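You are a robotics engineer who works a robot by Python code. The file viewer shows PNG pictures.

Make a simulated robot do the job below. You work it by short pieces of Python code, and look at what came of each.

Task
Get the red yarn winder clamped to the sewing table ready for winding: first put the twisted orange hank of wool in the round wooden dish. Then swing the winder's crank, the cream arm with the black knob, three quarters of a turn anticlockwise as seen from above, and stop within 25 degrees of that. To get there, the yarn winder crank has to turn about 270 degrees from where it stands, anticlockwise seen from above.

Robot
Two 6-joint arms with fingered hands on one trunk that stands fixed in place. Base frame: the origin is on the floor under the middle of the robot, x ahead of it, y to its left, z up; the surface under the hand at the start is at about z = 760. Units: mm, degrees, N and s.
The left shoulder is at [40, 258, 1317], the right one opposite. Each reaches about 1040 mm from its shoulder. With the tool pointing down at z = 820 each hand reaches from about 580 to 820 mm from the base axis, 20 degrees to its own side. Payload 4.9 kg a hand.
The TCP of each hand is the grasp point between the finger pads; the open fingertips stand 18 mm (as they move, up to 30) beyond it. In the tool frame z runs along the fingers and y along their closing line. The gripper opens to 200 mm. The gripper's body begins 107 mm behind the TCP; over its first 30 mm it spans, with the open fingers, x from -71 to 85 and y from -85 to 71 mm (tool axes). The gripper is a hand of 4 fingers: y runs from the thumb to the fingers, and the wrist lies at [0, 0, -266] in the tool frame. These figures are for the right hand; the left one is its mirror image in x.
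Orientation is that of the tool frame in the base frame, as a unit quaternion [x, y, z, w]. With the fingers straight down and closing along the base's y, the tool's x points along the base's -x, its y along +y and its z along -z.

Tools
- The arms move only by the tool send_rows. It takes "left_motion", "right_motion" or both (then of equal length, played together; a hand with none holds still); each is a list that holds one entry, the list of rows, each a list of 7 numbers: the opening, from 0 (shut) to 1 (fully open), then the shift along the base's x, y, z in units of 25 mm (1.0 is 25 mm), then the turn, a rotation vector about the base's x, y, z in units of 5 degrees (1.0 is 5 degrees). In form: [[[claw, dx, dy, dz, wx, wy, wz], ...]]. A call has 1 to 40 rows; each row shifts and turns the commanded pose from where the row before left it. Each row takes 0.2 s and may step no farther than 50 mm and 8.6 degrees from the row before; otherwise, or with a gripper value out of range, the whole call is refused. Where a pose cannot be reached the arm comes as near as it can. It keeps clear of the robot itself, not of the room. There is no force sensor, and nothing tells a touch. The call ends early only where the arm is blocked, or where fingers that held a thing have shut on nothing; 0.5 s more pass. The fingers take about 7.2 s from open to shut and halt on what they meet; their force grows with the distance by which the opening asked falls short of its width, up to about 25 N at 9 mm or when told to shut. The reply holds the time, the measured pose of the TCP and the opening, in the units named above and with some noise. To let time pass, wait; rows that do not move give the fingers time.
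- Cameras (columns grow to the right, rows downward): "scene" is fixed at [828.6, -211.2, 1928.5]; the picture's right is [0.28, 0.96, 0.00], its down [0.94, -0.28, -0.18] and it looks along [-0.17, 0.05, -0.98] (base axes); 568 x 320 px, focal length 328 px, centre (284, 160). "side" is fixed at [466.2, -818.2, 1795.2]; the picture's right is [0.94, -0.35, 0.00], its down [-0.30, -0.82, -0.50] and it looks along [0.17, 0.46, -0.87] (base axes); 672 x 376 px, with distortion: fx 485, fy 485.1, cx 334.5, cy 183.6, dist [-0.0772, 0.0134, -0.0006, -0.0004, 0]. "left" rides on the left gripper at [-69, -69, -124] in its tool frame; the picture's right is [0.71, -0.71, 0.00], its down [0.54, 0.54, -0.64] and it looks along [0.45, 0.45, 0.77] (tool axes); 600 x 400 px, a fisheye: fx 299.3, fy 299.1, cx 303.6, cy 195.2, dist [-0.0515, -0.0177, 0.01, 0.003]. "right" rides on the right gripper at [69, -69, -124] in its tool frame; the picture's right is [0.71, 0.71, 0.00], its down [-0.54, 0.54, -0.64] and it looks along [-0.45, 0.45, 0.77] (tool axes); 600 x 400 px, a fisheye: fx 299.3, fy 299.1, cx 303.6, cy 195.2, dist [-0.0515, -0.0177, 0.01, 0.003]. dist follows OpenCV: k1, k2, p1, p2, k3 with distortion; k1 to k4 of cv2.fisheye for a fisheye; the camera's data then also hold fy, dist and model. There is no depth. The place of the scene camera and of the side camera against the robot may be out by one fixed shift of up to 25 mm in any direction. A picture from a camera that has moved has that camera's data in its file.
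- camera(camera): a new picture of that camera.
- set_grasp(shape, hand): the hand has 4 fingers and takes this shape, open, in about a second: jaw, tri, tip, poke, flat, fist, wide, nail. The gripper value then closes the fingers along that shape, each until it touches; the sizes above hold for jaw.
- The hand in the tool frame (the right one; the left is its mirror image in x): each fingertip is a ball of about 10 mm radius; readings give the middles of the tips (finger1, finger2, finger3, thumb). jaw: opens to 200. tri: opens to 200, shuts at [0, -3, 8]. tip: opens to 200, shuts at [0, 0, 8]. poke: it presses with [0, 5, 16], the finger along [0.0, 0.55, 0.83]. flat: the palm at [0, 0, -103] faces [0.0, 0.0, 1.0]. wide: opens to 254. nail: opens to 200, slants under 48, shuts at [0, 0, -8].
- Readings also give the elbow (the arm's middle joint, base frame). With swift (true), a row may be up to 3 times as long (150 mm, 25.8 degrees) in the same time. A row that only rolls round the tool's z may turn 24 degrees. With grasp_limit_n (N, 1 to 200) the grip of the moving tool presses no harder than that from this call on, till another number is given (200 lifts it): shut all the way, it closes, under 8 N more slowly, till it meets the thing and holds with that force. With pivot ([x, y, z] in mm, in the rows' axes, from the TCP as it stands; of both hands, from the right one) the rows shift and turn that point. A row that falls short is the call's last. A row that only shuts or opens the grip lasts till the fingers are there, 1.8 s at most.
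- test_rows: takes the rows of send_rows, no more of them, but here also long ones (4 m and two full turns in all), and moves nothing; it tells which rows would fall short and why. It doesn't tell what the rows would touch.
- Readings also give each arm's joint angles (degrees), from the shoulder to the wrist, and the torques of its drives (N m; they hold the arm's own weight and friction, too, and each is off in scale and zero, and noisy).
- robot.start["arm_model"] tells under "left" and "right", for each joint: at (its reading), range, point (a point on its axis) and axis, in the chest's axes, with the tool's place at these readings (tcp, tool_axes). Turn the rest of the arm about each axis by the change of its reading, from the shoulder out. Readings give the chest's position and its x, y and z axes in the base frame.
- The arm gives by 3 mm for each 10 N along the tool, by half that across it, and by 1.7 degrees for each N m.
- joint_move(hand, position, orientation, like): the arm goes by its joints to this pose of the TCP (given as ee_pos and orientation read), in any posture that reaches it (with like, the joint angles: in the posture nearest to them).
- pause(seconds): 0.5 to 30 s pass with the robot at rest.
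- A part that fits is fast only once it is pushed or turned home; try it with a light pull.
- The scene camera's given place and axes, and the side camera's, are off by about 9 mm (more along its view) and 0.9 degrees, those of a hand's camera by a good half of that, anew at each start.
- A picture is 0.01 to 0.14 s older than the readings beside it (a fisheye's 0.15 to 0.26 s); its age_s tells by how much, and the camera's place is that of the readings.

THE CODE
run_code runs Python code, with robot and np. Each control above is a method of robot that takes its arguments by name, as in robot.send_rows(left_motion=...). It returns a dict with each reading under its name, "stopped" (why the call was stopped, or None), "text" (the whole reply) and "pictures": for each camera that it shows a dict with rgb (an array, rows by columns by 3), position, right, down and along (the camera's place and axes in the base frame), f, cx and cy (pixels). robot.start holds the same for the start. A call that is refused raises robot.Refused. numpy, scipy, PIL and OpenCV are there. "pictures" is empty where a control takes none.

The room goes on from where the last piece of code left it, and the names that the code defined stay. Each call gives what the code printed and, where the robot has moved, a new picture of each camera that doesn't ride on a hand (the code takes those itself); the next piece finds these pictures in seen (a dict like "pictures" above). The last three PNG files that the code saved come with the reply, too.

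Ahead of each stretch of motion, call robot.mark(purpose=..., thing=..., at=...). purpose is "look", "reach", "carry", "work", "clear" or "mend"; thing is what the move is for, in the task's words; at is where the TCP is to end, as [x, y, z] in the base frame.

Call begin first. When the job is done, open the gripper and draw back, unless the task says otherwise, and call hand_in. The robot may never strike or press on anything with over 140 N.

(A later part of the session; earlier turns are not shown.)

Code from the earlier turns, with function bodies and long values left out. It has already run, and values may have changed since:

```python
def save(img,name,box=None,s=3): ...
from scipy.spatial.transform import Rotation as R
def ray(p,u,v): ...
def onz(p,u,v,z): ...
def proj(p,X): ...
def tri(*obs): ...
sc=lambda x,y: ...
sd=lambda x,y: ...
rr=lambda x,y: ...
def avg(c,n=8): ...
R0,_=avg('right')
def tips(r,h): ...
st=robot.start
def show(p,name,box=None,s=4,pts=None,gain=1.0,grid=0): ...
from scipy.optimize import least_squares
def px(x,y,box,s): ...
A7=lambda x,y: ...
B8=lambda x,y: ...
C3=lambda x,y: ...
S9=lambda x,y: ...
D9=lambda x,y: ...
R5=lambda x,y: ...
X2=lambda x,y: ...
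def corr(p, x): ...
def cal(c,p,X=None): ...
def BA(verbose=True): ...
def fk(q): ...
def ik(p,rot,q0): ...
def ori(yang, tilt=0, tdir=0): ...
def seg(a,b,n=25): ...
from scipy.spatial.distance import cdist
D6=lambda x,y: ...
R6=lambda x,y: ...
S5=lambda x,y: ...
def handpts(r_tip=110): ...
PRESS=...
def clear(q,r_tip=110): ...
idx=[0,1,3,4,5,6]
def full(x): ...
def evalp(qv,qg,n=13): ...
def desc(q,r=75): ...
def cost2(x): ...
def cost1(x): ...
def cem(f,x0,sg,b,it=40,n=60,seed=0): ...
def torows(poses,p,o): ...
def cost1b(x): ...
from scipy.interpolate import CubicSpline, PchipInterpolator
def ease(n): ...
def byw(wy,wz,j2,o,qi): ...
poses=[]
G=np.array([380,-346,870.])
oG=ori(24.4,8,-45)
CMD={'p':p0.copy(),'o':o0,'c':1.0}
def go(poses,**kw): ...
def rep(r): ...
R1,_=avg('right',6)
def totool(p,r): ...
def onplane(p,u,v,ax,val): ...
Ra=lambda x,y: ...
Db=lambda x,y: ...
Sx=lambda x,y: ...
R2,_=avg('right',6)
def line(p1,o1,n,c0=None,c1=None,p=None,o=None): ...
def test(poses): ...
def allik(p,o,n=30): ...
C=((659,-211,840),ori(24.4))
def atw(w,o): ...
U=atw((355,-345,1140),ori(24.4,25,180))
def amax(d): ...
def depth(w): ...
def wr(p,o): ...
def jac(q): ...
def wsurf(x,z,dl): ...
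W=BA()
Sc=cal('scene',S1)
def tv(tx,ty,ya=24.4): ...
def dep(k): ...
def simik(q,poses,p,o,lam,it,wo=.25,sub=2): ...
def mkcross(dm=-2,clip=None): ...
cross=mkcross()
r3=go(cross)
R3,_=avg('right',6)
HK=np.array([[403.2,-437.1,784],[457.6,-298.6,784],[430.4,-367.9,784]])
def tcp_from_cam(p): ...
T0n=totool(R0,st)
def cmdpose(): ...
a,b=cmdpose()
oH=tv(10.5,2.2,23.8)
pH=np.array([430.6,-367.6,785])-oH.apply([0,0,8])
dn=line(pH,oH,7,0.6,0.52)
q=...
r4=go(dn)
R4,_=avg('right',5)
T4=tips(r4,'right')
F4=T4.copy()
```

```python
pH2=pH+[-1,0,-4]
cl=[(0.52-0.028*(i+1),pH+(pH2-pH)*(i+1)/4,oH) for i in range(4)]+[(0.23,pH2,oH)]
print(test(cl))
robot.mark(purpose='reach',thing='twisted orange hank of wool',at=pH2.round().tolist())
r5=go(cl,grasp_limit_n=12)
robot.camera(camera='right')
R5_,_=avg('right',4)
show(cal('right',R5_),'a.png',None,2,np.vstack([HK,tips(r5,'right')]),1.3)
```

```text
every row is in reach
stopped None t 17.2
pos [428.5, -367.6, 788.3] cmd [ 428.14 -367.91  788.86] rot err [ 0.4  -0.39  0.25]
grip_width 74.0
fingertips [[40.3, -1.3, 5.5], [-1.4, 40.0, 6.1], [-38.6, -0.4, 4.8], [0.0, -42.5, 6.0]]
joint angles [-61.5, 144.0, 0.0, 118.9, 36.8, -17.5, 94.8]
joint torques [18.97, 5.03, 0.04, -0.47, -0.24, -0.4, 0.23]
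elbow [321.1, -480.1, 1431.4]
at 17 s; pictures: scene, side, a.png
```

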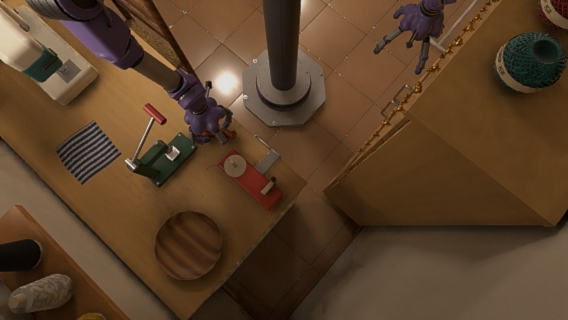

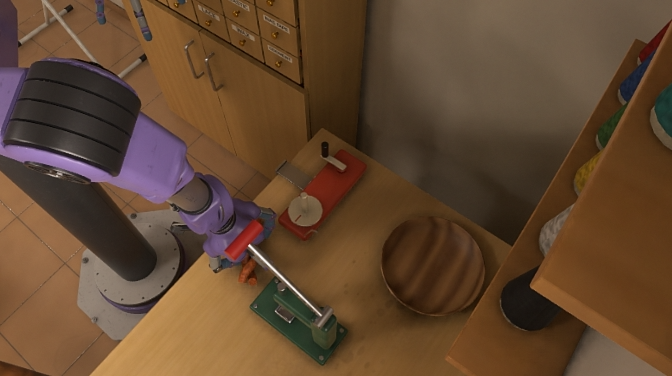

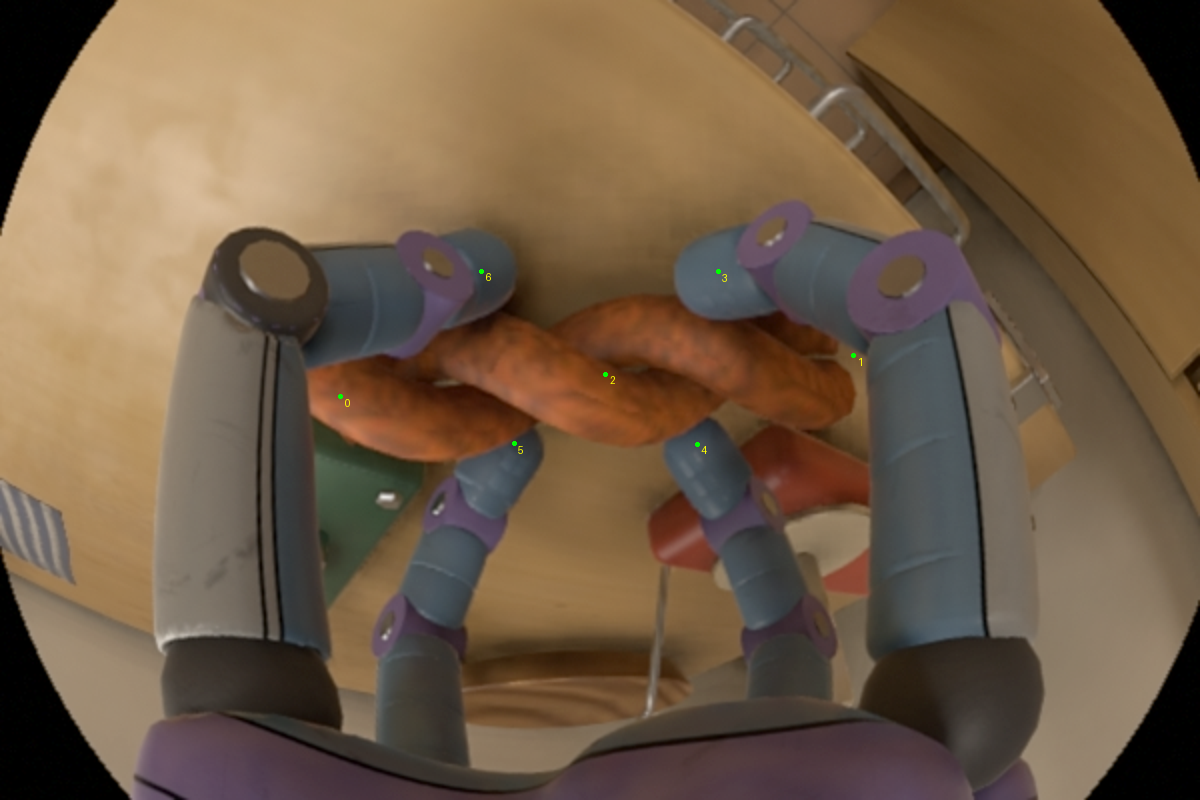

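```python
q5=np.array(r5['right_joint angles']);c=CMD['c']
def qsurf(x,z,j2,o,qi=(-25,90,0,137,85,-80,45)):
    def f(v):
        q=np.array([v[0],j2,0,*v[1:]]);a,b,pts,_=fk(q)
        return np.r_[pts[5][0]-x,pts[5][2]-z,200*(b*o.inv()).as_rotvec()]
    s=least_squares(f,np.array(qi,float)[[0,3,4,5,6]]);return np.array([s.x[0],j2,0,*s.x[1:]])
def push(qa,qb):
    t=(qa[1]-90)/(qa[1]-qb[1]);qm=qa+(qb-qa)*t;n=np.linalg.svd(jac(qm)[0])[2][-1];d=(qb-qa)[idx]
    return (d-n*(n@d))[1]
for A_,B_ in [((338,1190,tv(7,-4)),(338,1170,tv(27,5))),((338,1190,tv(4,-5)),(338,1170,tv(24,5))),((338,1190,tv(7,-4)),(338,1170,tv(27,5,10))),((338,1190,tv(10,-2)),(338,1170,tv(30,6,10)))]:
    qa=qsurf(*A_[:2],96,A_[2]);qb=qsurf(*B_[:2],83,B_[2]);print(push(qa,qb));print(' ',desc(qa,45));print(' ',desc(qb,45))
qa=qsurf(338,1190,96,tv(7,-4));qb=qsurf(338,1170,83,tv(27,5,15))
print(depth(wr(*fk(qa)[:2])),depth(wr(*fk(qb)[:2])))
DP=((782,-532,810),ori(-18,25,-63))
for dy in (-2,-1.5,-1,-.75,-.5,-.25,0,.25,.5,1):
    a,b=fk(qa)[:2];P_=line(a+[0,dy,0],b,10)+[(c,fk(qa+(qb-qa)*t)[0]+[0,dy,0],fk(qa+(qb-qa)*t)[1]) for t in np.linspace(0,1,13)[1:]]
    P_+=line(*C,10,p=P_[-1][1],o=P_[-1][2])
    t=robot.test_rows(right_motion=[torows(P_,CMD['p'],CMD['o'])]);B=np.array([v for k,v in t.items() if 'fingertips' in k][0])
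    print(dy,t['text'].split('\n')[0][:150],B.mean(0)-(np.array(C[0])+C[1].apply(r5['right_fingertips']).mean(0)))
```

```text
-14.151575230433385
  [ 370. -376.  927.] tilt 8 to -30 yaz 25 wr [ 338. -357. 1190.] el [  86. -629. 1339.] cl [ 51. 178.] q [-25.  96.   0. 138.  89. -81.  54.]
  [ 459. -344.  934.] tilt 27 to 10 yaz 26 wr [ 338. -366. 1170.] el [  51. -629. 1262.] cl [ 37. 158.] q [-24.  83.   0. 136.  67. -67.  48.]
-14.69854229564006
  [ 357. -381.  926.] tilt 6 to -51 yaz 24 wr [ 338. -357. 1190.] el [  86. -629. 1339.] cl [ 53. 178.] q [-25.  96.   0. 138.  92. -84.  54.]
  [ 446. -344.  928.] tilt 25 to 12 yaz 26 wr [ 338. -366. 1170.] el [  51. -629. 1262.] cl [ 41. 158.] q [-24.  83.   0. 136.  71. -69.  48.]
-15.603632778314571
  [ 370. -376.  927.] tilt 8 to -30 yaz 25 wr [ 338. -357. 1190.] el [  86. -629. 1339.] cl [ 51. 178.] q [-25.  96.   0. 138.  89. -81.  54.]
  [ 459. -344.  934.] tilt 27 to 10 yaz 10 wr [ 338. -366. 1170.] el [  51. -629. 1262.] cl [ 37. 158.] q [-24.  83.   0. 136.  67. -67.  63.]
-15.670337492140327
  [ 384. -367.  928.] tilt 10 to -11 yaz 25 wr [ 338. -357. 1190.] el [  86. -629. 1339.] cl [ 51. 178.] q [-25.  96.   0. 138.  86. -77.  53.]
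  [ 471. -340.  941.] tilt 31 to 11 yaz 10 wr [ 338. -366. 1170.] el [  51. -629. 1262.] cl [ 36. 158.] q [-24.  83.   0. 136.  64. -64.  63.]
0.5508676245692072 0.8207071638524894
-2 right hand would fall short: row 10 (row 10: the arm can't take that pose from this posture; short by 4.0 mm and 0.0 degrees; another posture of the a [ 0.49  0.12 -0.15]
-1.5 right hand would fall short: row 10 (row 10: the arm can't take that pose from this posture; short by 4.0 mm and 0.0 degrees; another posture of the a [ 0.49 -0.38 -0.15]
-1 every row is in reach [ 0.49 -0.38 -0.15]
-0.75 right hand would fall short: row 12, 21 (row 12: the arm can't take that pose from this posture; short by 7.0 mm and 2.0 degrees; another posture of t [ 0.49 -0.38 -0.15]
-0.5 right hand would fall short: row 13, 21 (row 13: the arm can't take that pose from this posture; short by 7.0 mm and 2.0 degrees; another posture of t [ 0.49 -0.13 -0.15]
-0.25 right hand would fall short: row 14 (row 14: the arm can't take that pose from this posture; short by 7.0 mm and 2.0 degrees; another posture of the a [ 0.49 -0.13 -0.15]
0 right hand would fall short: row 14 (row 14: the arm can't take that pose from this posture; short by 7.0 mm and 2.0 degrees; another posture of the a [ 0.49 -0.38 -0.15]
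0.25 right hand would fall short: row 14 (row 14: the arm can't take that pose from this posture; short by 7.0 mm and 2.0 degrees; another posture of the a [ 0.49 -0.13 -0.15]
0.5 right hand would fall short: row 14 (row 14: the arm can't take that pose from this posture; short by 5.0 mm and 2.0 degrees; another posture of the a [ 0.49 -0.13 -0.15]
1 right hand would fall short: row 14 (row 14: the arm can't take that pose from this posture; short by 4.0 mm and 1.0 degrees; another posture of the a [ 0.49 -0.38 -0.15]
at 17 s; pictures: scene, side
```

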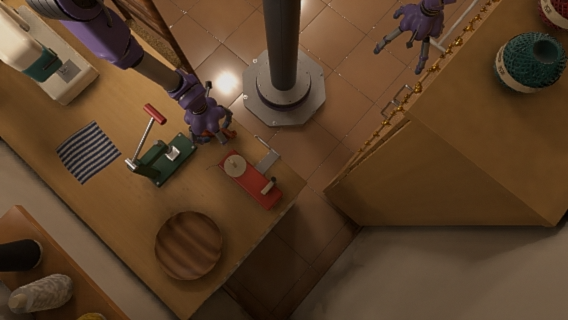

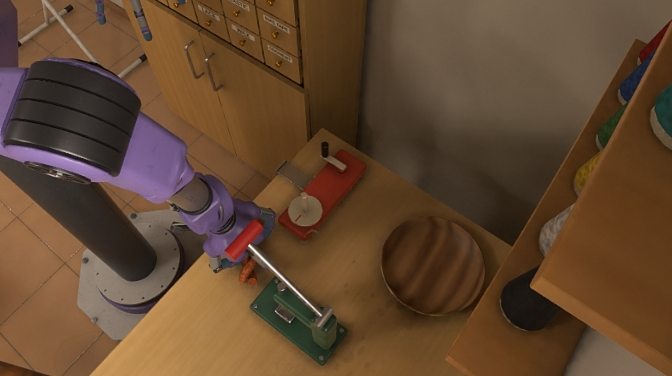

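```python
print(r3['right_orientation'],r4['right_orientation'],r5['right_orientation'])
CMD['o']=R.from_quat(r5['right_orientation'])
import re
def st_(P_):
    t=robot.test_rows(right_motion=[torows(P_,CMD['p'],CMD['o'])])['text'].split('\n')[0]
    return t.replace('right hand would fall short: ','').replace("the arm can't take that pose from this posture",'cant').replace('; another posture of the arm reaches the last pose','')
cc=[(c,p,o) for _,p,o in cross]
print('replay',st_([(c,G+[0,-8,0],oG)]+cc+[(c,*C)]))
for dy in (-3,-2.5,-2,-1.5,-1,-.5,0,.5,1,1.5,2,3,4):
    a,b=fk(qa)[:2]
    out=[]
    for n in (6,12,24):
        P_=line(a+[0,dy,0],b,10)+[(c,fk(qa+(qb-qa)*t)[0]+[0,dy,0],fk(qa+(qb-qa)*t)[1]) for t in np.linspace(0,1,n+1)[1:]]+[(c,*C)]
        out.append(st_(P_))
    print(dy,out)
```

```text
[0.537, 0.836, 0.08, 0.079] [0.542, 0.835, 0.071, 0.067] [0.542, 0.835, 0.071, 0.067]
replay row 13 (row 13: cant; short by 4.0 mm and 1.0 degrees)
-3 ['row 14, 15 (row 14: cant; short by 15.0 mm and 4.0 degrees)', 'row 14, 21 (row 14: cant; short by 6.0 mm and 2.0 degrees)', 'row 21, 26 (row 21: cant; short by 3.0 mm and 1.0 degrees)']
-2.5 ['row 14 (row 14: cant; short by 12.0 mm and 3.0 degrees)', 'every row is in reach', 'every row is in reach']
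-2 ['row 14 (row 14: cant; short by 6.0 mm and 2.0 degrees)', 'every row is in reach', 'every row is in reach']
-1.5 ['every row is in reach', 'every row is in reach', 'every row is in reach']
-1 ['every row is in reach', 'every row is in reach', 'every row is in reach']
-0.5 ['every row is in reach', 'every row is in reach', 'every row is in reach']
0 ['every row is in reach', 'every row is in reach', 'every row is in reach']
0.5 ['every row is in reach', 'every row is in reach', 'row 35 (row 35: joint 2 at its end (1 is at the shoulder); short by 212.0 mm and 23.0 degrees)']
1 ['every row is in reach', 'row 23 (row 23: joint 2 at its end (1 is at the shoulder); short by 214.0 mm and 24.0 degrees)', 'row 35 (row 35: joint 2 at its end (1 is at the shoulder); short by 212.0 mm and 24.0 degrees)']
1.5 ['every row is in reach', 'row 23 (row 23: joint 2 at its end (1 is at the shoulder); short by 214.0 mm and 24.0 degrees)', 'row 35 (row 35: joint 2 at its end (1 is at the shoulder); short by 212.0 mm and 24.0 degrees)']
2 ['row 17 (row 17: joint 2 at its end (1 is at the shoulder); short by 213.0 mm and 24.0 degrees)', 'row 23 (row 23: joint 2 at its end (1 is at the shoulder); short by 214.0 mm and 24.0 degrees)', 'row 35 (row 35: joint 2 at its end (1 is at the shoulder); short by 212.0 mm and 24.0 degrees)']
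3 ['row 17 (row 17: joint 2 at its end (1 is at the shoulder); short by 213.0 mm and 24.0 degrees)', 'row 23 (row 23: joint 2 at its end (1 is at the shoulder); short by 214.0 mm and 24.0 degrees)', 'row 35 (row 35: joint 2 at its end (1 is at the shoulder); short by 213.0 mm and 24.0 degrees)']
4 ['row 17 (row 17: joint 2 at its end (1 is at the shoulder); short by 214.0 mm and 24.0 degrees)', 'row 23 (row 23: joint 2 at its end (1 is at the shoulder); short by 214.0 mm and 24.0 degrees)', 'row 35 (row 35: joint 2 at its end (1 is at the shoulder); short by 213.0 mm and 24.0 degrees)']
at 17 s; pictures: scene, side
```

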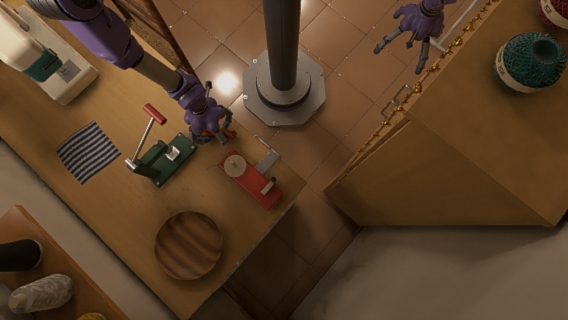

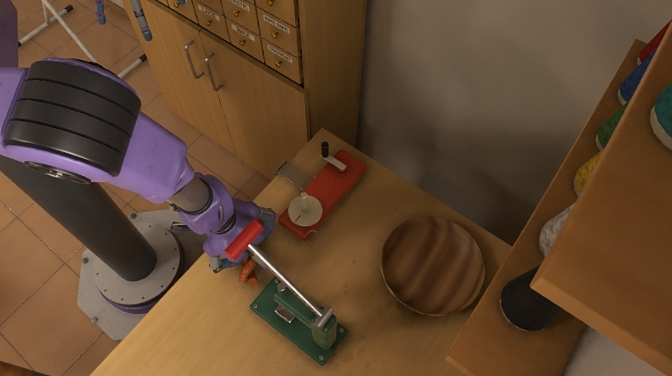

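```python
q5,e=ik(CMD['p'],CMD['o'],q5)
qa=qsurf(338,1192,96,tv(8,-3.5));qb=qsurf(336,1172,84,tv(29,6,12));print('push',push(qa,qb))
q6,_=ik(CMD['p']+[-3,0,35],CMD['o'],q5);q7=qsurf(356,1160,122,tv(8.5,-1.5))
qc=qsurf(385,1172,50,tv(29,2,2))
lift=CubicSpline([0,.24,.7,1],np.array([q5,q6,q7,qa]),bc_type='natural')
QL=[lift(t) for t in ease(10)];QX=[qa+(qb-qa)*t for t in np.linspace(0,1,8)[1:]]
qm=qsurf(344,1170,75,tv(31,6,9))
ex=CubicSpline([0,.3,1],np.array([qb,qm,qc]),bc_type='natural');QE=[ex(t) for t in (.13,.33,.58,.83,1)]
def build(dy): return [(c,fk(q)[0]+[0,dy*min(1,(i+1)/10),0],fk(q)[1]) for i,q in enumerate(QL+QX+QE)]
for q in QL+QX+QE: print(desc(q,45),round(depth(fk(q)[2][5]),1))
for dy in (-2.5,-2,-1.5,-1,-.5,0,.5,1,1.5,2): print(dy,st_(build(dy)+[(c,*C)]))
```

```text
push -16.288700278104077
[ 428. -369.  796.] tilt 11 to 13 yaz 24 wr [ 378. -381. 1057.] el [ 314. -484. 1438.] cl [37. 92.] q [-60. 143.   0. 120.  41. -18.  91.] 80.5
[ 427. -369.  809.] tilt 11 to 14 yaz 24 wr [ 377. -381. 1069.] el [ 301. -494. 1445.] cl [35. 94.] q [-58. 141.   0. 121.  47. -20.  83.] 71.5
[ 425. -368.  825.] tilt 11 to 14 yaz 24 wr [ 375. -380. 1085.] el [ 285. -507. 1453.] cl [37. 99.] q [-54. 138.   0. 123.  55. -22.  75.] 61.0
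[ 421. -366.  845.] tilt 11 to 11 yaz 25 wr [ 372. -376. 1106.] el [ 265. -520. 1462.] cl [ 44. 109.] q [-50. 135.   0. 126.  64. -26.  67.] 49.9
[ 413. -366.  867.] tilt 10 to 5 yaz 25 wr [ 367. -370. 1129.] el [ 239. -537. 1468.] cl [ 47. 124.] q [-45. 132.   0. 129.  72. -32.  61.] 38.0
[ 402. -370.  888.] tilt 9 to -4 yaz 25 wr [ 360. -366. 1150.] el [ 207. -560. 1464.] cl [ 43. 140.] q [-40. 126.   0. 132.  78. -41.  56.] 25.7
[ 390. -374.  904.] tilt 8 to -14 yaz 25 wr [ 352. -365. 1167.] el [ 168. -587. 1442.] cl [ 43. 154.] q [-35. 118.   0. 134.  83. -52.  54.] 14.2
[ 382. -376.  916.] tilt 8 to -21 yaz 24 wr [ 346. -363. 1179.] el [ 130. -611. 1405.] cl [ 44. 165.] q [-31. 109.   0. 136.  86. -64.  54.] 6.1
[ 377. -375.  924.] tilt 9 to -23 yaz 24 wr [ 341. -360. 1187.] el [ 102. -624. 1366.] cl [ 48. 174.] q [-27. 101.   0. 137.  87. -74.  54.] 2.0
[ 375. -373.  929.] tilt 9 to -24 yaz 25 wr [ 338. -357. 1192.] el [  86. -629. 1339.] cl [ 51. 179.] q [-25.  96.   0. 138.  88. -80.  54.] 0.5
[ 388. -367.  929.] tilt 11 to -11 yaz 23 wr [ 338. -358. 1189.] el [  81. -630. 1329.] cl [ 50. 177.] q [-25.  94.   0. 138.  85. -78.  55.] 0.3
[ 402. -362.  929.] tilt 14 to -3 yaz 21 wr [ 338. -359. 1187.] el [  77. -631. 1319.] cl [ 48. 174.] q [-24.  93.   0. 138.  82. -76.  56.] 0.1
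[ 415. -357.  930.] tilt 17 to 3 yaz 20 wr [ 337. -360. 1184.] el [  72. -631. 1309.] cl [ 46. 172.] q [-24.  91.   0. 137.  78. -73.  57.] 0.0
[ 428. -351.  931.] tilt 20 to 6 yaz 18 wr [ 337. -361. 1181.] el [  68. -631. 1298.] cl [ 44. 169.] q [-24.  89.   0. 137.  75. -71.  58.] 0.0
[ 440. -346.  934.] tilt 23 to 9 yaz 16 wr [ 337. -362. 1178.] el [  63. -631. 1288.] cl [ 43. 167.] q [-24.  87.   0. 137.  72. -69.  60.] 0.1
[ 453. -342.  937.] tilt 26 to 10 yaz 14 wr [ 336. -363. 1175.] el [  58. -630. 1278.] cl [ 41. 164.] q [-24.  86.   0. 137.  68. -67.  61.] 0.3
[ 465. -337.  941.] tilt 30 to 12 yaz 12 wr [ 336. -364. 1172.] el [  54. -629. 1268.] cl [ 40. 162.] q [-24.  84.   0. 137.  65. -64.  62.] 0.6
[ 472. -338.  942.] tilt 31 to 12 yaz 11 wr [ 339. -366. 1171.] el [  46. -626. 1246.] cl [ 36. 158.] q [-23.  80.   0. 136.  65. -67.  61.] 1.6
[ 482. -343.  944.] tilt 32 to 11 yaz 8 wr [ 345. -369. 1170.] el [  35. -617. 1209.] cl [ 30. 152.] q [-20.  74.   0. 135.  65. -71.  59.] 4.4
[ 496. -353.  944.] tilt 32 to 8 yaz 5 wr [ 357. -372. 1170.] el [  28. -598. 1159.] cl [ 19. 143.] q [-16.  66.   0. 133.  66. -79.  58.] 11.2
[ 507. -361.  942.] tilt 30 to 5 yaz 3 wr [ 373. -373. 1171.] el [  31. -569. 1108.] cl [ 11. 134.] q [-12.  56.   0. 131.  68. -89.  57.] 23.1
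[ 514. -362.  940.] tilt 29 to 4 yaz 2 wr [ 385. -371. 1172.] el [  39. -544. 1075.] cl [ 10. 129.] q [ -8.  50.   0. 129.  69. -97.  57.] 34.5
-2.5 row 14 (row 14: cant; short by 12.0 mm and 3.0 degrees)
-2 row 14 (row 14: cant; short by 7.0 mm and 2.0 degrees)
-1.5 every row is in reach
-1 every row is in reach
-0.5 every row is in reach
0 every row is in reach
0.5 every row is in reach
1 every row is in reach
1.5 row 23 (row 23: joint 2 at its end (1 is at the shoulder); short by 204.0 mm and 32.0 degrees)
2 row 23 (row 23: joint 2 at its end (1 is at the shoulder); short by 204.0 mm and 32.0 degrees)
at 17 s; pictures: scene, side
```

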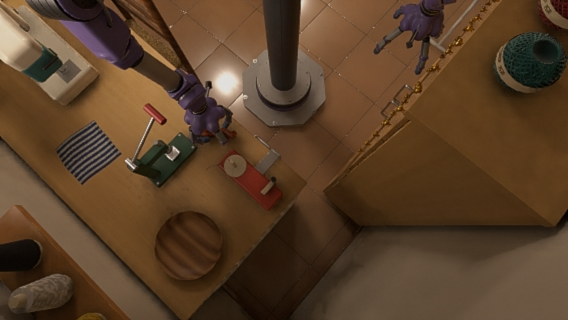

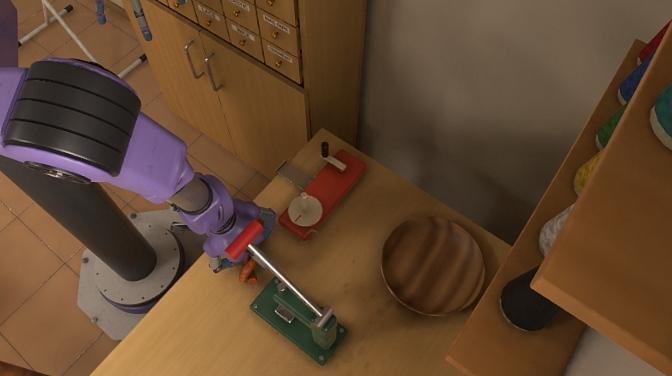

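```python
qc=qsurf(352,1180,60,tv(32,8,4));qm=qsurf(339,1172,78,tv(31,7,10))
ex=CubicSpline([0,.3,1],np.array([qb,qm,qc]),bc_type='natural');QE=[ex(t) for t in (.25,.55,.83,1)]
for q in QE: print(desc(q,45),round(depth(fk(q)[2][5]),1))
ok=[st_(build(dy)+[(c,*C)]) for dy in (-1.2,-.5,.3)];print(ok)
if all(k=='every row is in reach' for k in ok) and min(clear(q,45)[0] for q in QE)>30:
    P_=build(-.5)
    robot.mark(purpose='carry',thing='twisted orange hank of wool',at=[782,-535,803])
    r6=go(P_)
    robot.camera(camera='right')
    S6,_=avg('scene',4);D6_,_=avg('side',4);R6_,_=avg('right',5)
    show(cal('right',R6_),'a.png',None,2,None,1.3)
```

```text
[ 474. -334.  945.] tilt 31 to 13 yaz 10 wr [ 338. -364. 1172.] el [  43. -625. 1239.] cl [ 39. 160.] q [-22.  79.   0. 136.  65. -67.  61.] 2.0
[ 483. -331.  950.] tilt 33 to 13 yaz 7 wr [ 343. -363. 1174.] el [  33. -613. 1198.] cl [ 38. 158.] q [-20.  72.   0. 136.  65. -72.  60.] 5.3
[ 489. -326.  954.] tilt 33 to 13 yaz 4 wr [ 348. -360. 1177.] el [  27. -595. 1155.] cl [ 39. 158.] q [-16.  65.   0. 136.  67. -78.  60.] 10.8
[ 492. -321.  957.] tilt 33 to 14 yaz 2 wr [ 352. -356. 1180.] el [  26. -581. 1128.] cl [ 42. 158.] q [-14.  60.   0. 135.  68. -83.  60.] 15.2
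['every row is in reach', 'every row is in reach', 'every row is in reach']
stopped None t 21.9
pos [492.6, -323.3, 955.7] cmd [ 492.38 -321.84  957.04] rot err [-0.03  0.49 -0.17]
grip_width 66.5
fingertips [[35.7, -0.4, 5.3], [0.7, 35.6, 5.1], [-36.9, 0.5, 4.6], [-0.1, -38.3, 5.4]]
joint angles [-13.6, 59.7, 0.0, 135.1, 69.4, -84.0, 59.8]
joint torques [7.93, 13.15, -0.31, 8.05, -0.47, 0.15, 0.35]
elbow [27.5, -578.9, 1127.0]
at 22 s; pictures: scene, side, a.png
```

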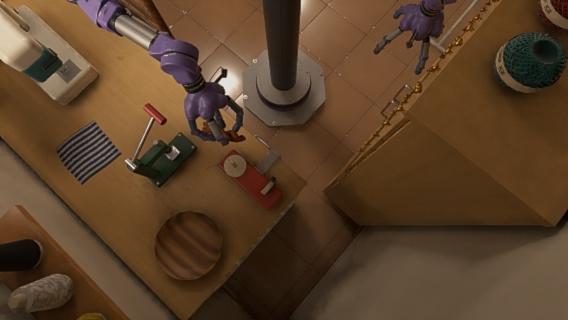

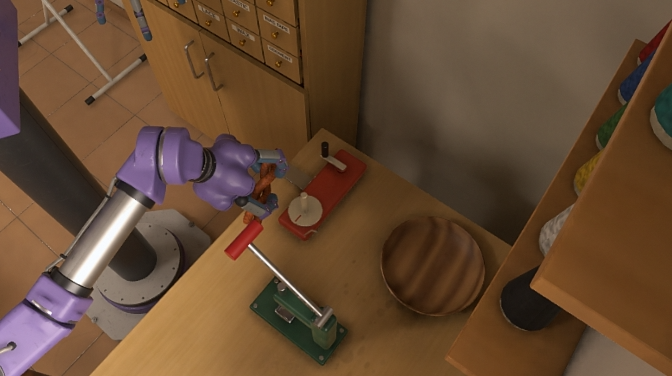

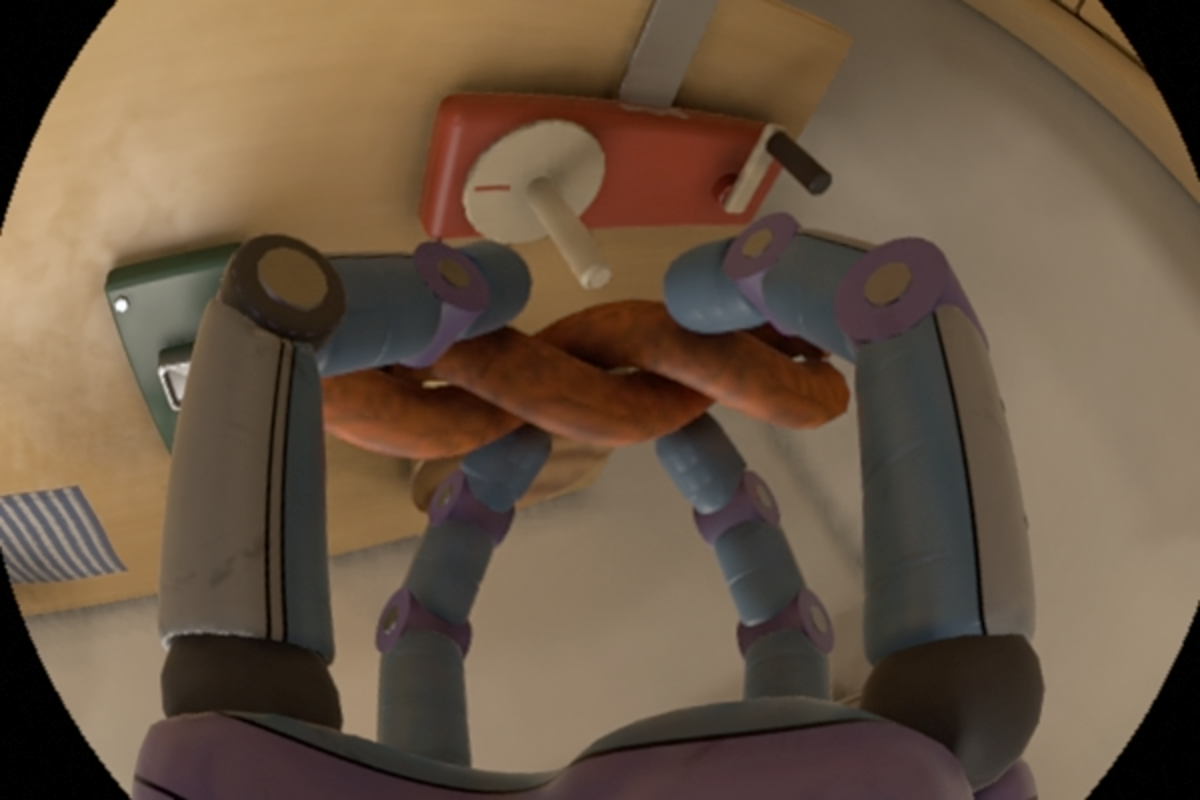

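```python
q6=np.array(r6['right_joint angles']);a,b,pts,axs=fk(q6)
d=(pts[5]-pts[4]);d/=np.linalg.norm(d)
Dc6=cal('side',D6_);v=np.cross(d,pts[4]-Dc6['position']);v/=np.linalg.norm(v)
L=np.array([pts[5]-d*s_+v*k for s_ in range(0,401,50) for k in (-50,-25,0,25,50)])
show(Dc6,'a.png',(0,100,330,376),3.5,L,1.3)
# hank in tool frame as grasped
o5=R.from_quat(r5['right_orientation']);HT=o5.inv().apply(HK-np.array(r5['right_ee_pos']));print(HT)
T6=totool(cal('right',R6_),r6)
show(T6,'b.png',(130,100,470,280),3.5,HT,1.4)
show(cal('right',R6_),'c.png',(330,40,440,130),10,np.array([W['knobtop'],W['armend']]),1.5)
```

```text
[[-53.17 -51.46  -3.75]
 [ 51.48  53.01  12.88]
 [ -0.89   0.76   4.56]]
at 22 s; pictures: a.png, b.png, c.png
```

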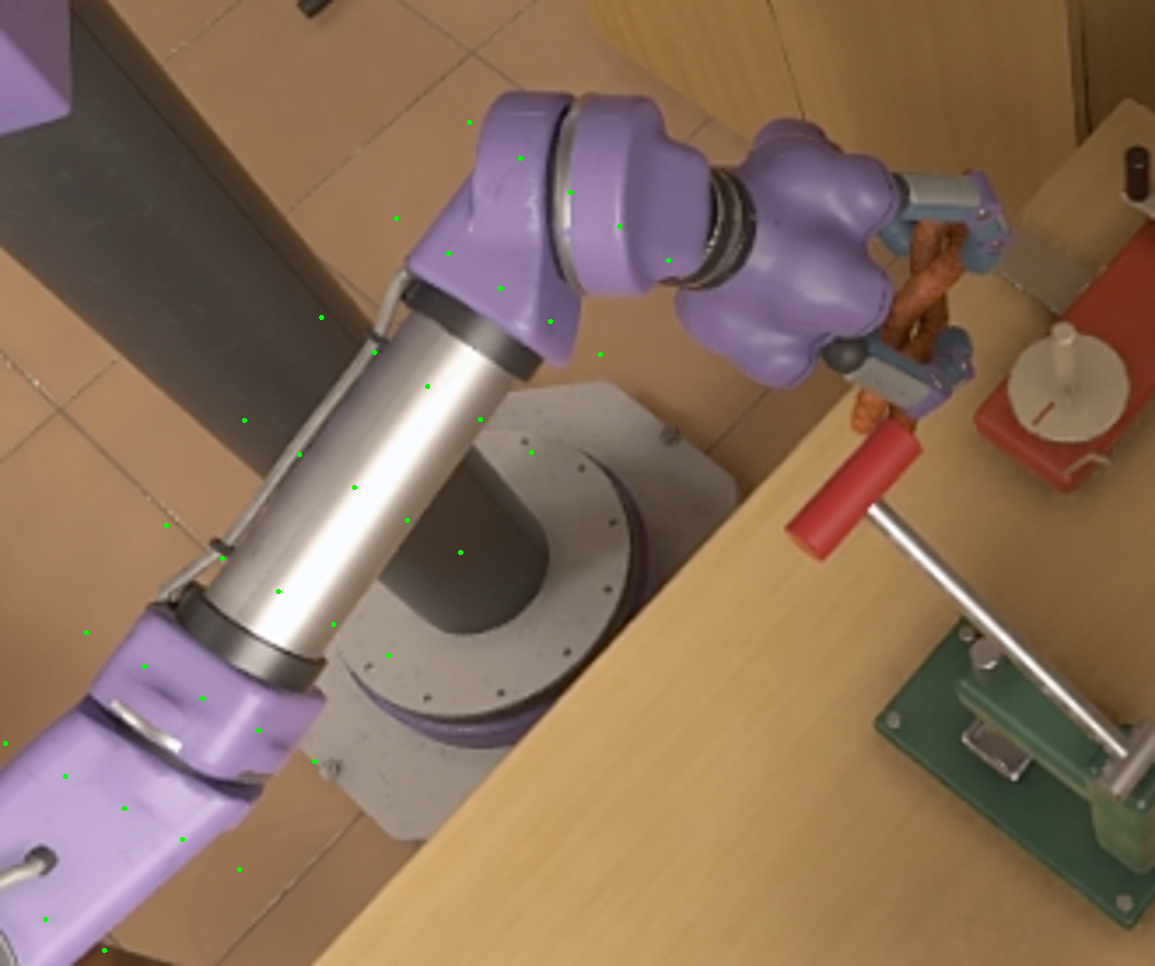

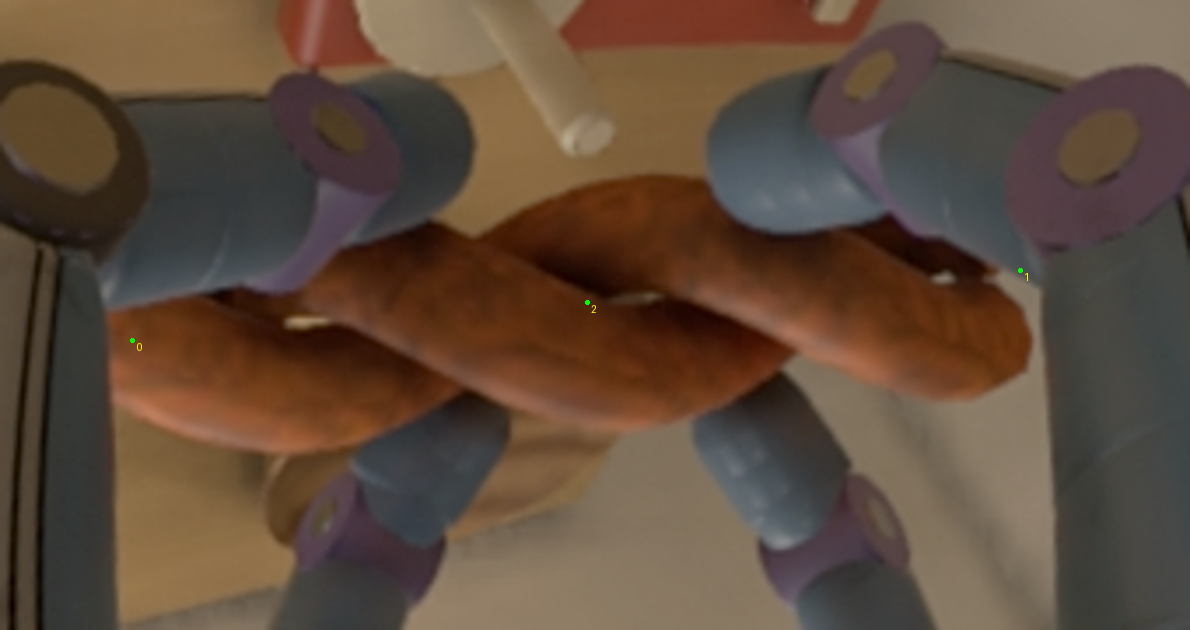

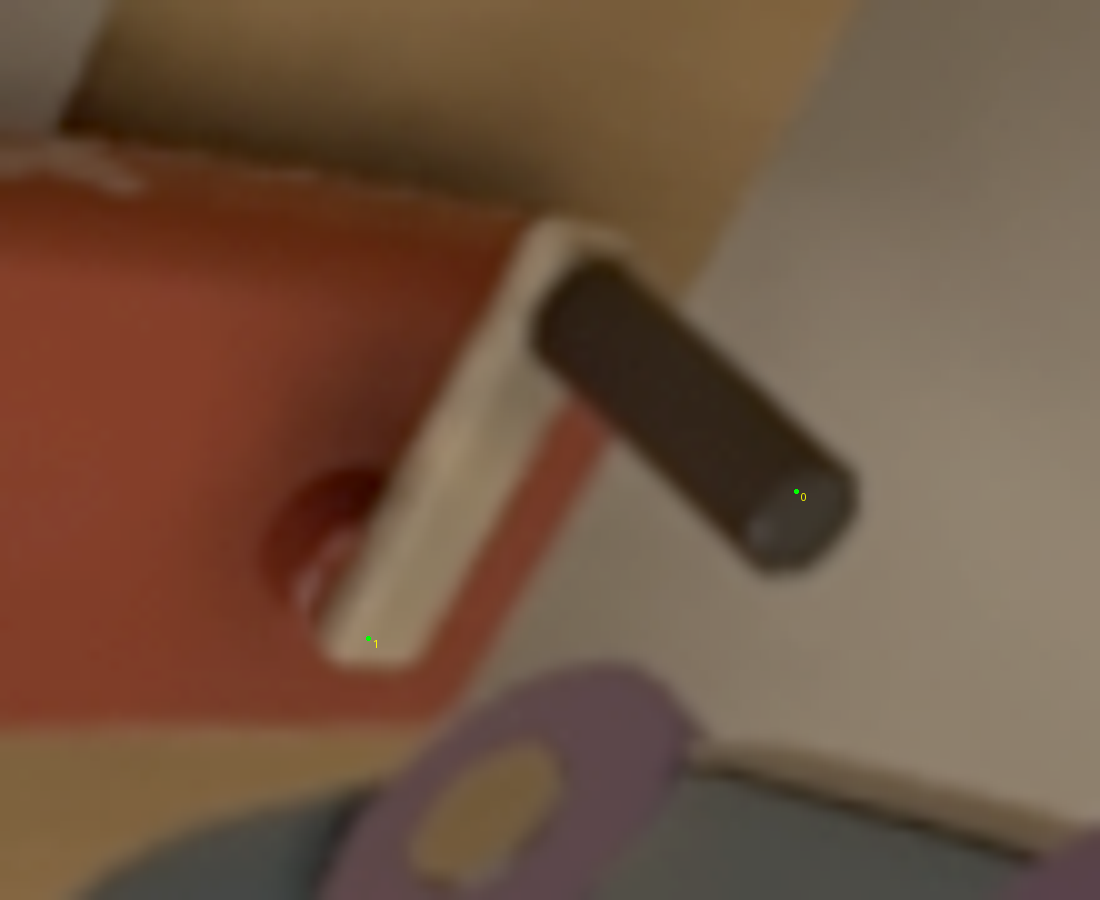

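```python
from scipy.optimize import brentq
WIND=np.vstack([np.c_[seg([569,-328,795],[570,-328,860],8),np.full(8,9)],np.c_[seg([552,-390,790],[569,-417,858],10),np.full(10,4)],np.c_[seg([659.5,-211,810],[659.5,-211,846],6),np.full(6,9)]])
def armpts(q):
    a,b,pts,axs=fk(q);d=(pts[5]-pts[4]);d/=np.linalg.norm(d)
    L=[np.r_[pts[5]-d*s_,r_] for s_,r_ in [(0,56),(25,50),(50,44)]+[(s_,33) for s_ in range(70,240,15)]+[(245,44),(260,44),(275,44)]]
    L+=[np.r_[p,47+t*18] for t,p in zip(np.linspace(0,1,9),seg(pts[4],pts[3],9))]+[np.r_[p,50] for p in seg(pts[3],pts[1],15)]
    return np.array(L)
def full_clear(q,r_tip,hank=True):
    a,b,_,_=fk(q);H_=handpts(r_tip)
    if hank: H_=np.vstack([H_,np.c_[seg(HT[0],HT[1],9),np.full(9,25)]])
    X=np.c_[a+b.apply(H_[:,:3]),H_[:,3]];Ar=armpts(q)
    f=lambda A,B:round((cdist(A[:,:3],B[:,:3])-A[:,3:4]-B[:,3]).min())
    return dict(hand_press=f(X,PRESS),arm_press=f(Ar,PRESS),hand_winder=f(X,WIND),low=round((X[:,2]-X[:,3]).min()))
hax=(HT[1]-HT[0])/np.linalg.norm(HT[1]-HT[0])
def dishpose(tilt,td,cen):
    ya=brentq(lambda y:ori(y,tilt,td).apply(hax)[2],td-10,td+60);o=ori(ya,tilt,td);return np.array(cen)-o.apply(HT[2]),o
for tilt,td in [(22,-60),(24,-60),(24,-64),(26,-62),(26,-66),(28,-62)]:
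    p,o=dishpose(tilt,td,[783,-535,792]);q,e=ik(p,o,[50,14,0,30,10,-78,40]);print(round(e,1),desc(q,40),full_clear(q,40))
def spath(keys,n,cs_=None):
    Pp=np.array([CMD['p']]+[k[0] for k in keys],float);Rv=np.array([np.zeros(3)]+[(k[1]*CMD['o'].inv()).as_rotvec() for k in keys])
    u=np.r_[0,np.cumsum(np.linalg.norm(np.diff(Pp,axis=0),axis=1)+60*np.linalg.norm(np.diff(Rv,axis=0),axis=1))];u/=u[-1]
    f=CubicSpline(u,np.c_[Pp,Rv],bc_type='natural')
    return [(CMD['c'] if cs_ is None else float(cs_(i,t)),f(t)[:3],R.from_rotvec(f(t)[3:])*CMD['o']) for i,t in enumerate(ease(n))]
pD,oD=dishpose(26,-63,[783,-535,792])
P_=spath([((575,-335,955),ori(-6,27,-8)),((680,-415,940),ori(-20,25,-45)),((760,-505,875),ori(-30,27,-61)),(pD+[0,0,8],oD)],22)
q=q6
for c_,p,o in P_:
    q,e=ik(p,o,q);print(round(e,1),desc(q,40),full_clear(q,40))
print(st_(P_))
```

```text
0.0 [ 782. -532.  796.] tilt 22 to -60 yaz -29 wr [ 732. -446. 1042.] el [ 357. -352. 1141.] cl [174.  67.] q [ 56.  15.   0.  24.  13. -78.  45.] {'hand_press': 154, 'arm_press': 20, 'hand_winder': 135, 'low': 765}
0.0 [ 782. -532.  796.] tilt 24 to -60 yaz -27 wr [ 728. -439. 1039.] el [ 349. -349. 1125.] cl [174.  68.] q [ 53.  14.   0.  28.  12. -79.  45.] {'hand_press': 154, 'arm_press': 21, 'hand_winder': 131, 'low': 764}
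0.0 [ 782. -532.  796.] tilt 24 to -64 yaz -31 wr [ 735. -435. 1039.] el [ 360. -346. 1143.] cl [178.  75.] q [ 56.  14.   0.  22.   9. -77.  49.] {'hand_press': 154, 'arm_press': 28, 'hand_winder': 133, 'low': 764}
0.0 [ 782. -532.  796.] tilt 26 to -62 yaz -28 wr [ 727. -429. 1035.] el [ 347. -345. 1120.] cl [176.  74.] q [ 52.  13.   0.  29.   9. -79.  47.] {'hand_press': 154, 'arm_press': 27, 'hand_winder': 128, 'low': 763}
0.0 [ 782. -532.  796.] tilt 26 to -66 yaz -32 wr [ 735. -426. 1035.] el [ 359. -341. 1138.] cl [180.  80.] q [ 56.  13.   0.  23.   6. -77.  51.] {'hand_press': 155, 'arm_press': 33, 'hand_winder': 131, 'low': 763}
0.0 [ 782. -532.  796.] tilt 28 to -62 yaz -26 wr [ 723. -422. 1030.] el [ 340. -342. 1109.] cl [176.  77.] q [ 50.  13.   0.  32.   7. -79.  47.] {'hand_press': 154, 'arm_press': 31, 'hand_winder': 124, 'low': 763}
0.0 [ 501. -322.  957.] tilt 32 to 12 yaz 1 wr [ 362. -352. 1182.] el [  30. -552. 1085.] cl [ 41. 154.] q [-11.  52.   0. 134.  69. -92.  59.] {'hand_press': 41, 'arm_press': 110, 'hand_winder': 81, 'low': 903}
0.0 [ 512. -323.  957.] tilt 31 to 10 yaz 0 wr [ 375. -346. 1184.] el [  41. -513. 1043.] cl [ 42. 151.] q [  -7.   43.    0.  132.   69. -102.   58.] {'hand_press': 42, 'arm_press': 110, 'hand_winder': 74, 'low': 905}
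0.0 [ 526. -325.  956.] tilt 30 to 6 yaz -1 wr [ 392. -339. 1186.] el [  60. -471. 1009.] cl [ 44. 149.] q [  -2.   35.    0.  130.   68. -111.   58.] {'hand_press': 44, 'arm_press': 110, 'hand_winder': 68, 'low': 906}
0.0 [ 542. -327.  956.] tilt 29 to 2 yaz -2 wr [ 413. -331. 1188.] el [  83. -430.  987.] cl [ 48. 150.] q [   2.   28.    0.  127.   65. -119.   59.] {'hand_press': 48, 'arm_press': 109, 'hand_winder': 62, 'low': 908}
0.0 [ 560. -330.  956.] tilt 28 to -3 yaz -4 wr [ 435. -323. 1190.] el [ 107. -395.  975.] cl [ 55. 149.] q [   6.   22.    0.  124.   62. -124.   59.] {'hand_press': 55, 'arm_press': 109, 'hand_winder': 57, 'low': 909}
0.0 [ 578. -336.  955.] tilt 27 to -9 yaz -6 wr [ 460. -317. 1192.] el [ 132. -367.  971.] cl [ 63. 146.] q [  10.   17.    0.  120.   59. -129.   59.] {'hand_press': 63, 'arm_press': 110, 'hand_winder': 55, 'low': 911}
0.0 [ 598. -345.  954.] tilt 26 to -16 yaz -8 wr [ 486. -314. 1193.] el [ 155. -349.  972.] cl [ 71. 143.] q [  13.   14.    0.  116.   55. -131.   60.] {'hand_press': 71, 'arm_press': 110, 'hand_winder': 52, 'low': 913}
0.0 [ 617. -357.  952.] tilt 25 to -23 yaz -10 wr [ 513. -314. 1193.] el [ 177. -338.  978.] cl [ 80. 138.] q [  17.   12.    0.  111.   51. -132.   60.] {'hand_press': 80, 'arm_press': 105, 'hand_winder': 54, 'low': 914}
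0.0 [ 636. -372.  950.] tilt 25 to -30 yaz -12 wr [ 539. -317. 1192.] el [ 198. -332.  985.] cl [ 90. 132.] q [  20.   11.    0.  106.   47. -132.   60.] {'hand_press': 90, 'arm_press': 99, 'hand_winder': 52, 'low': 914}
0.0 [ 655. -389.  947.] tilt 25 to -37 yaz -15 wr [ 566. -323. 1188.] el [ 217. -330.  995.] cl [100. 124.] q [  24.   11.    0.  100.   44. -130.   60.] {'hand_press': 100, 'arm_press': 91, 'hand_winder': 54, 'low': 913}
0.0 [ 673. -408.  942.] tilt 25 to -43 yaz -17 wr [ 591. -332. 1183.] el [ 234. -331. 1005.] cl [112. 116.] q [  27.   11.    0.   94.   40. -128.   59.] {'hand_press': 112, 'arm_press': 83, 'hand_winder': 60, 'low': 910}
0.0 [ 691. -427.  936.] tilt 25 to -48 yaz -19 wr [ 616. -343. 1176.] el [ 250. -334. 1016.] cl [126. 108.] q [  30.   12.    0.   88.   36. -125.   58.] {'hand_press': 126, 'arm_press': 75, 'hand_winder': 70, 'low': 903}
0.0 [ 709. -446.  928.] tilt 26 to -52 yaz -21 wr [ 638. -355. 1167.] el [ 265. -336. 1028.] cl [141. 100.] q [  33.   12.    0.   82.   33. -121.   58.] {'hand_press': 131, 'arm_press': 63, 'hand_winder': 83, 'low': 895}
0.0 [ 725. -464.  917.] tilt 26 to -56 yaz -23 wr [ 659. -367. 1155.] el [ 278. -339. 1039.] cl [155.  92.] q [  35.   13.    0.   76.   29. -116.   57.] {'hand_press': 134, 'arm_press': 53, 'hand_winder': 91, 'low': 885}
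0.0 [ 739. -481.  905.] tilt 27 to -58 yaz -25 wr [ 676. -379. 1142.] el [ 290. -341. 1050.] cl [158.  87.] q [  38.   13.    0.   70.   26. -111.   56.] {'hand_press': 138, 'arm_press': 45, 'hand_winder': 97, 'low': 872}
0.0 [ 751. -495.  890.] tilt 27 to -60 yaz -26 wr [ 691. -390. 1127.] el [ 300. -343. 1061.] cl [163.  82.] q [  40.   13.    0.   63.   22. -106.   54.] {'hand_press': 141, 'arm_press': 39, 'hand_winder': 105, 'low': 857}
0.0 [ 761. -506.  874.] tilt 27 to -61 yaz -27 wr [ 702. -400. 1110.] el [ 309. -344. 1071.] cl [167.  79.] q [  42.   13.    0.   57.   20. -101.   53.] {'hand_press': 144, 'arm_press': 35, 'hand_winder': 112, 'low': 841}
0.0 [ 768. -514.  856.] tilt 27 to -62 yaz -28 wr [ 711. -408. 1094.] el [ 317. -345. 1080.] cl [171.  76.] q [ 44.  13.   0.  51.  17. -96.  52.] {'hand_press': 147, 'arm_press': 32, 'hand_winder': 120, 'low': 824}
0.0 [ 773. -521.  840.] tilt 27 to -62 yaz -28 wr [ 718. -415. 1077.] el [ 325. -345. 1090.] cl [175.  75.] q [ 46.  13.   0.  46.  15. -92.  51.] {'hand_press': 149, 'arm_press': 30, 'hand_winder': 126, 'low': 807}
0.0 [ 777. -526.  825.] tilt 26 to -63 yaz -28 wr [ 723. -421. 1063.] el [ 332. -345. 1099.] cl [175.  74.] q [ 48.  13.   0.  40.  13. -88.  50.] {'hand_press': 151, 'arm_press': 28, 'hand_winder': 131, 'low': 793}
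0.0 [ 780. -529.  813.] tilt 26 to -63 yaz -28 wr [ 726. -425. 1051.] el [ 340. -345. 1110.] cl [176.  74.] q [ 50.  13.   0.  35.  11. -84.  49.] {'hand_press': 153, 'arm_press': 28, 'hand_winder': 132, 'low': 780}
0.0 [ 782. -532.  804.] tilt 26 to -63 yaz -29 wr [ 729. -428. 1043.] el [ 346. -345. 1120.] cl [177.  74.] q [ 52.  13.   0.  31.  10. -81.  48.] {'hand_press': 154, 'arm_press': 27, 'hand_winder': 131, 'low': 771}
every row is in reach
at 22 s; pictures: scene, side
```

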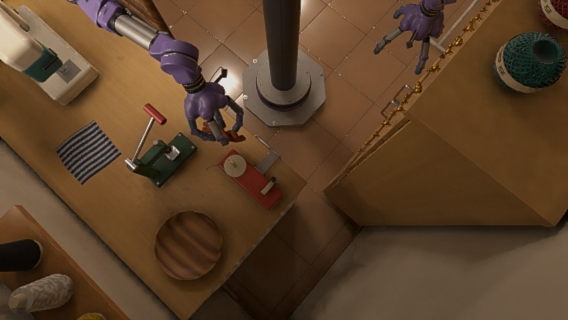

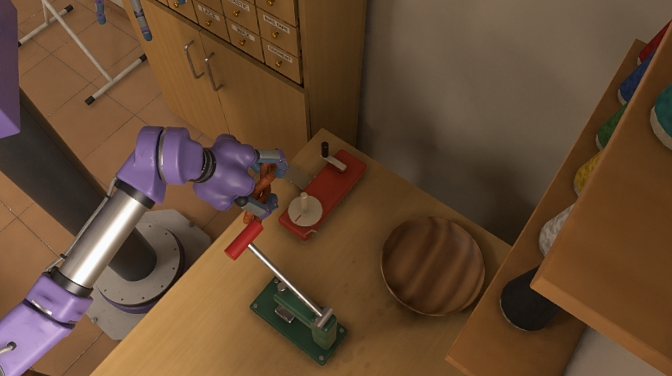

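```python
pD,oD=dishpose(25,-65,[783,-535,792])
P_=spath([((575,-335,953),ori(-6,27,-8)),((680,-415,936),ori(-20,25,-45)),((760,-505,875),ori(-30,26,-62)),(pD+[0,0,10],oD)],22)
t=st_(P_);print(t)
q=q6;mn=[]
for c_,p,o in P_:
    q,e=ik(p,o,q);mn.append(list(full_clear(q,40).values()))
print(np.min(mn,0))
if t=='every row is in reach' and np.min(mn)>25:
    robot.mark(purpose='carry',thing='twisted orange hank of wool',at=pD.round().tolist())
    r7=go(P_)
    robot.camera(camera='right')
    S7,_=avg('scene',4);D7,_=avg('side',4);R7,_=avg('right',6)
    cir=lambda cx,cy,z,r,n=36:np.array([[cx+r*np.cos(a),cy+r*np.sin(a),z] for a in np.linspace(0,2*np.pi,n,endpoint=False)])
    show(cal('right',R7),'a.png',None,2,cir(788.6,-546,790,114,72),1.4)
```

```text
every row is in reach
[ 41  28  49 774]
stopped None t 26.7
pos [783.3, -532.8, 805.0] cmd [ 782.1  -532.18  805.67] rot err [0.   0.27 0.18]
grip_width 66.3
fingertips [[35.7, -0.4, 5.3], [0.1, 36.1, 5.7], [-36.9, 0.5, 4.6], [-0.1, -38.3, 5.4]]
joint angles [55.5, 13.3, 0.0, 25.1, 8.8, -79.6, 50.1]
joint torques [31.07, 4.45, 0.13, 12.55, -0.51, -0.31, 0.19]
elbow [357.0, -342.2, 1136.9]
at 27 s; pictures: scene, side, a.png
```

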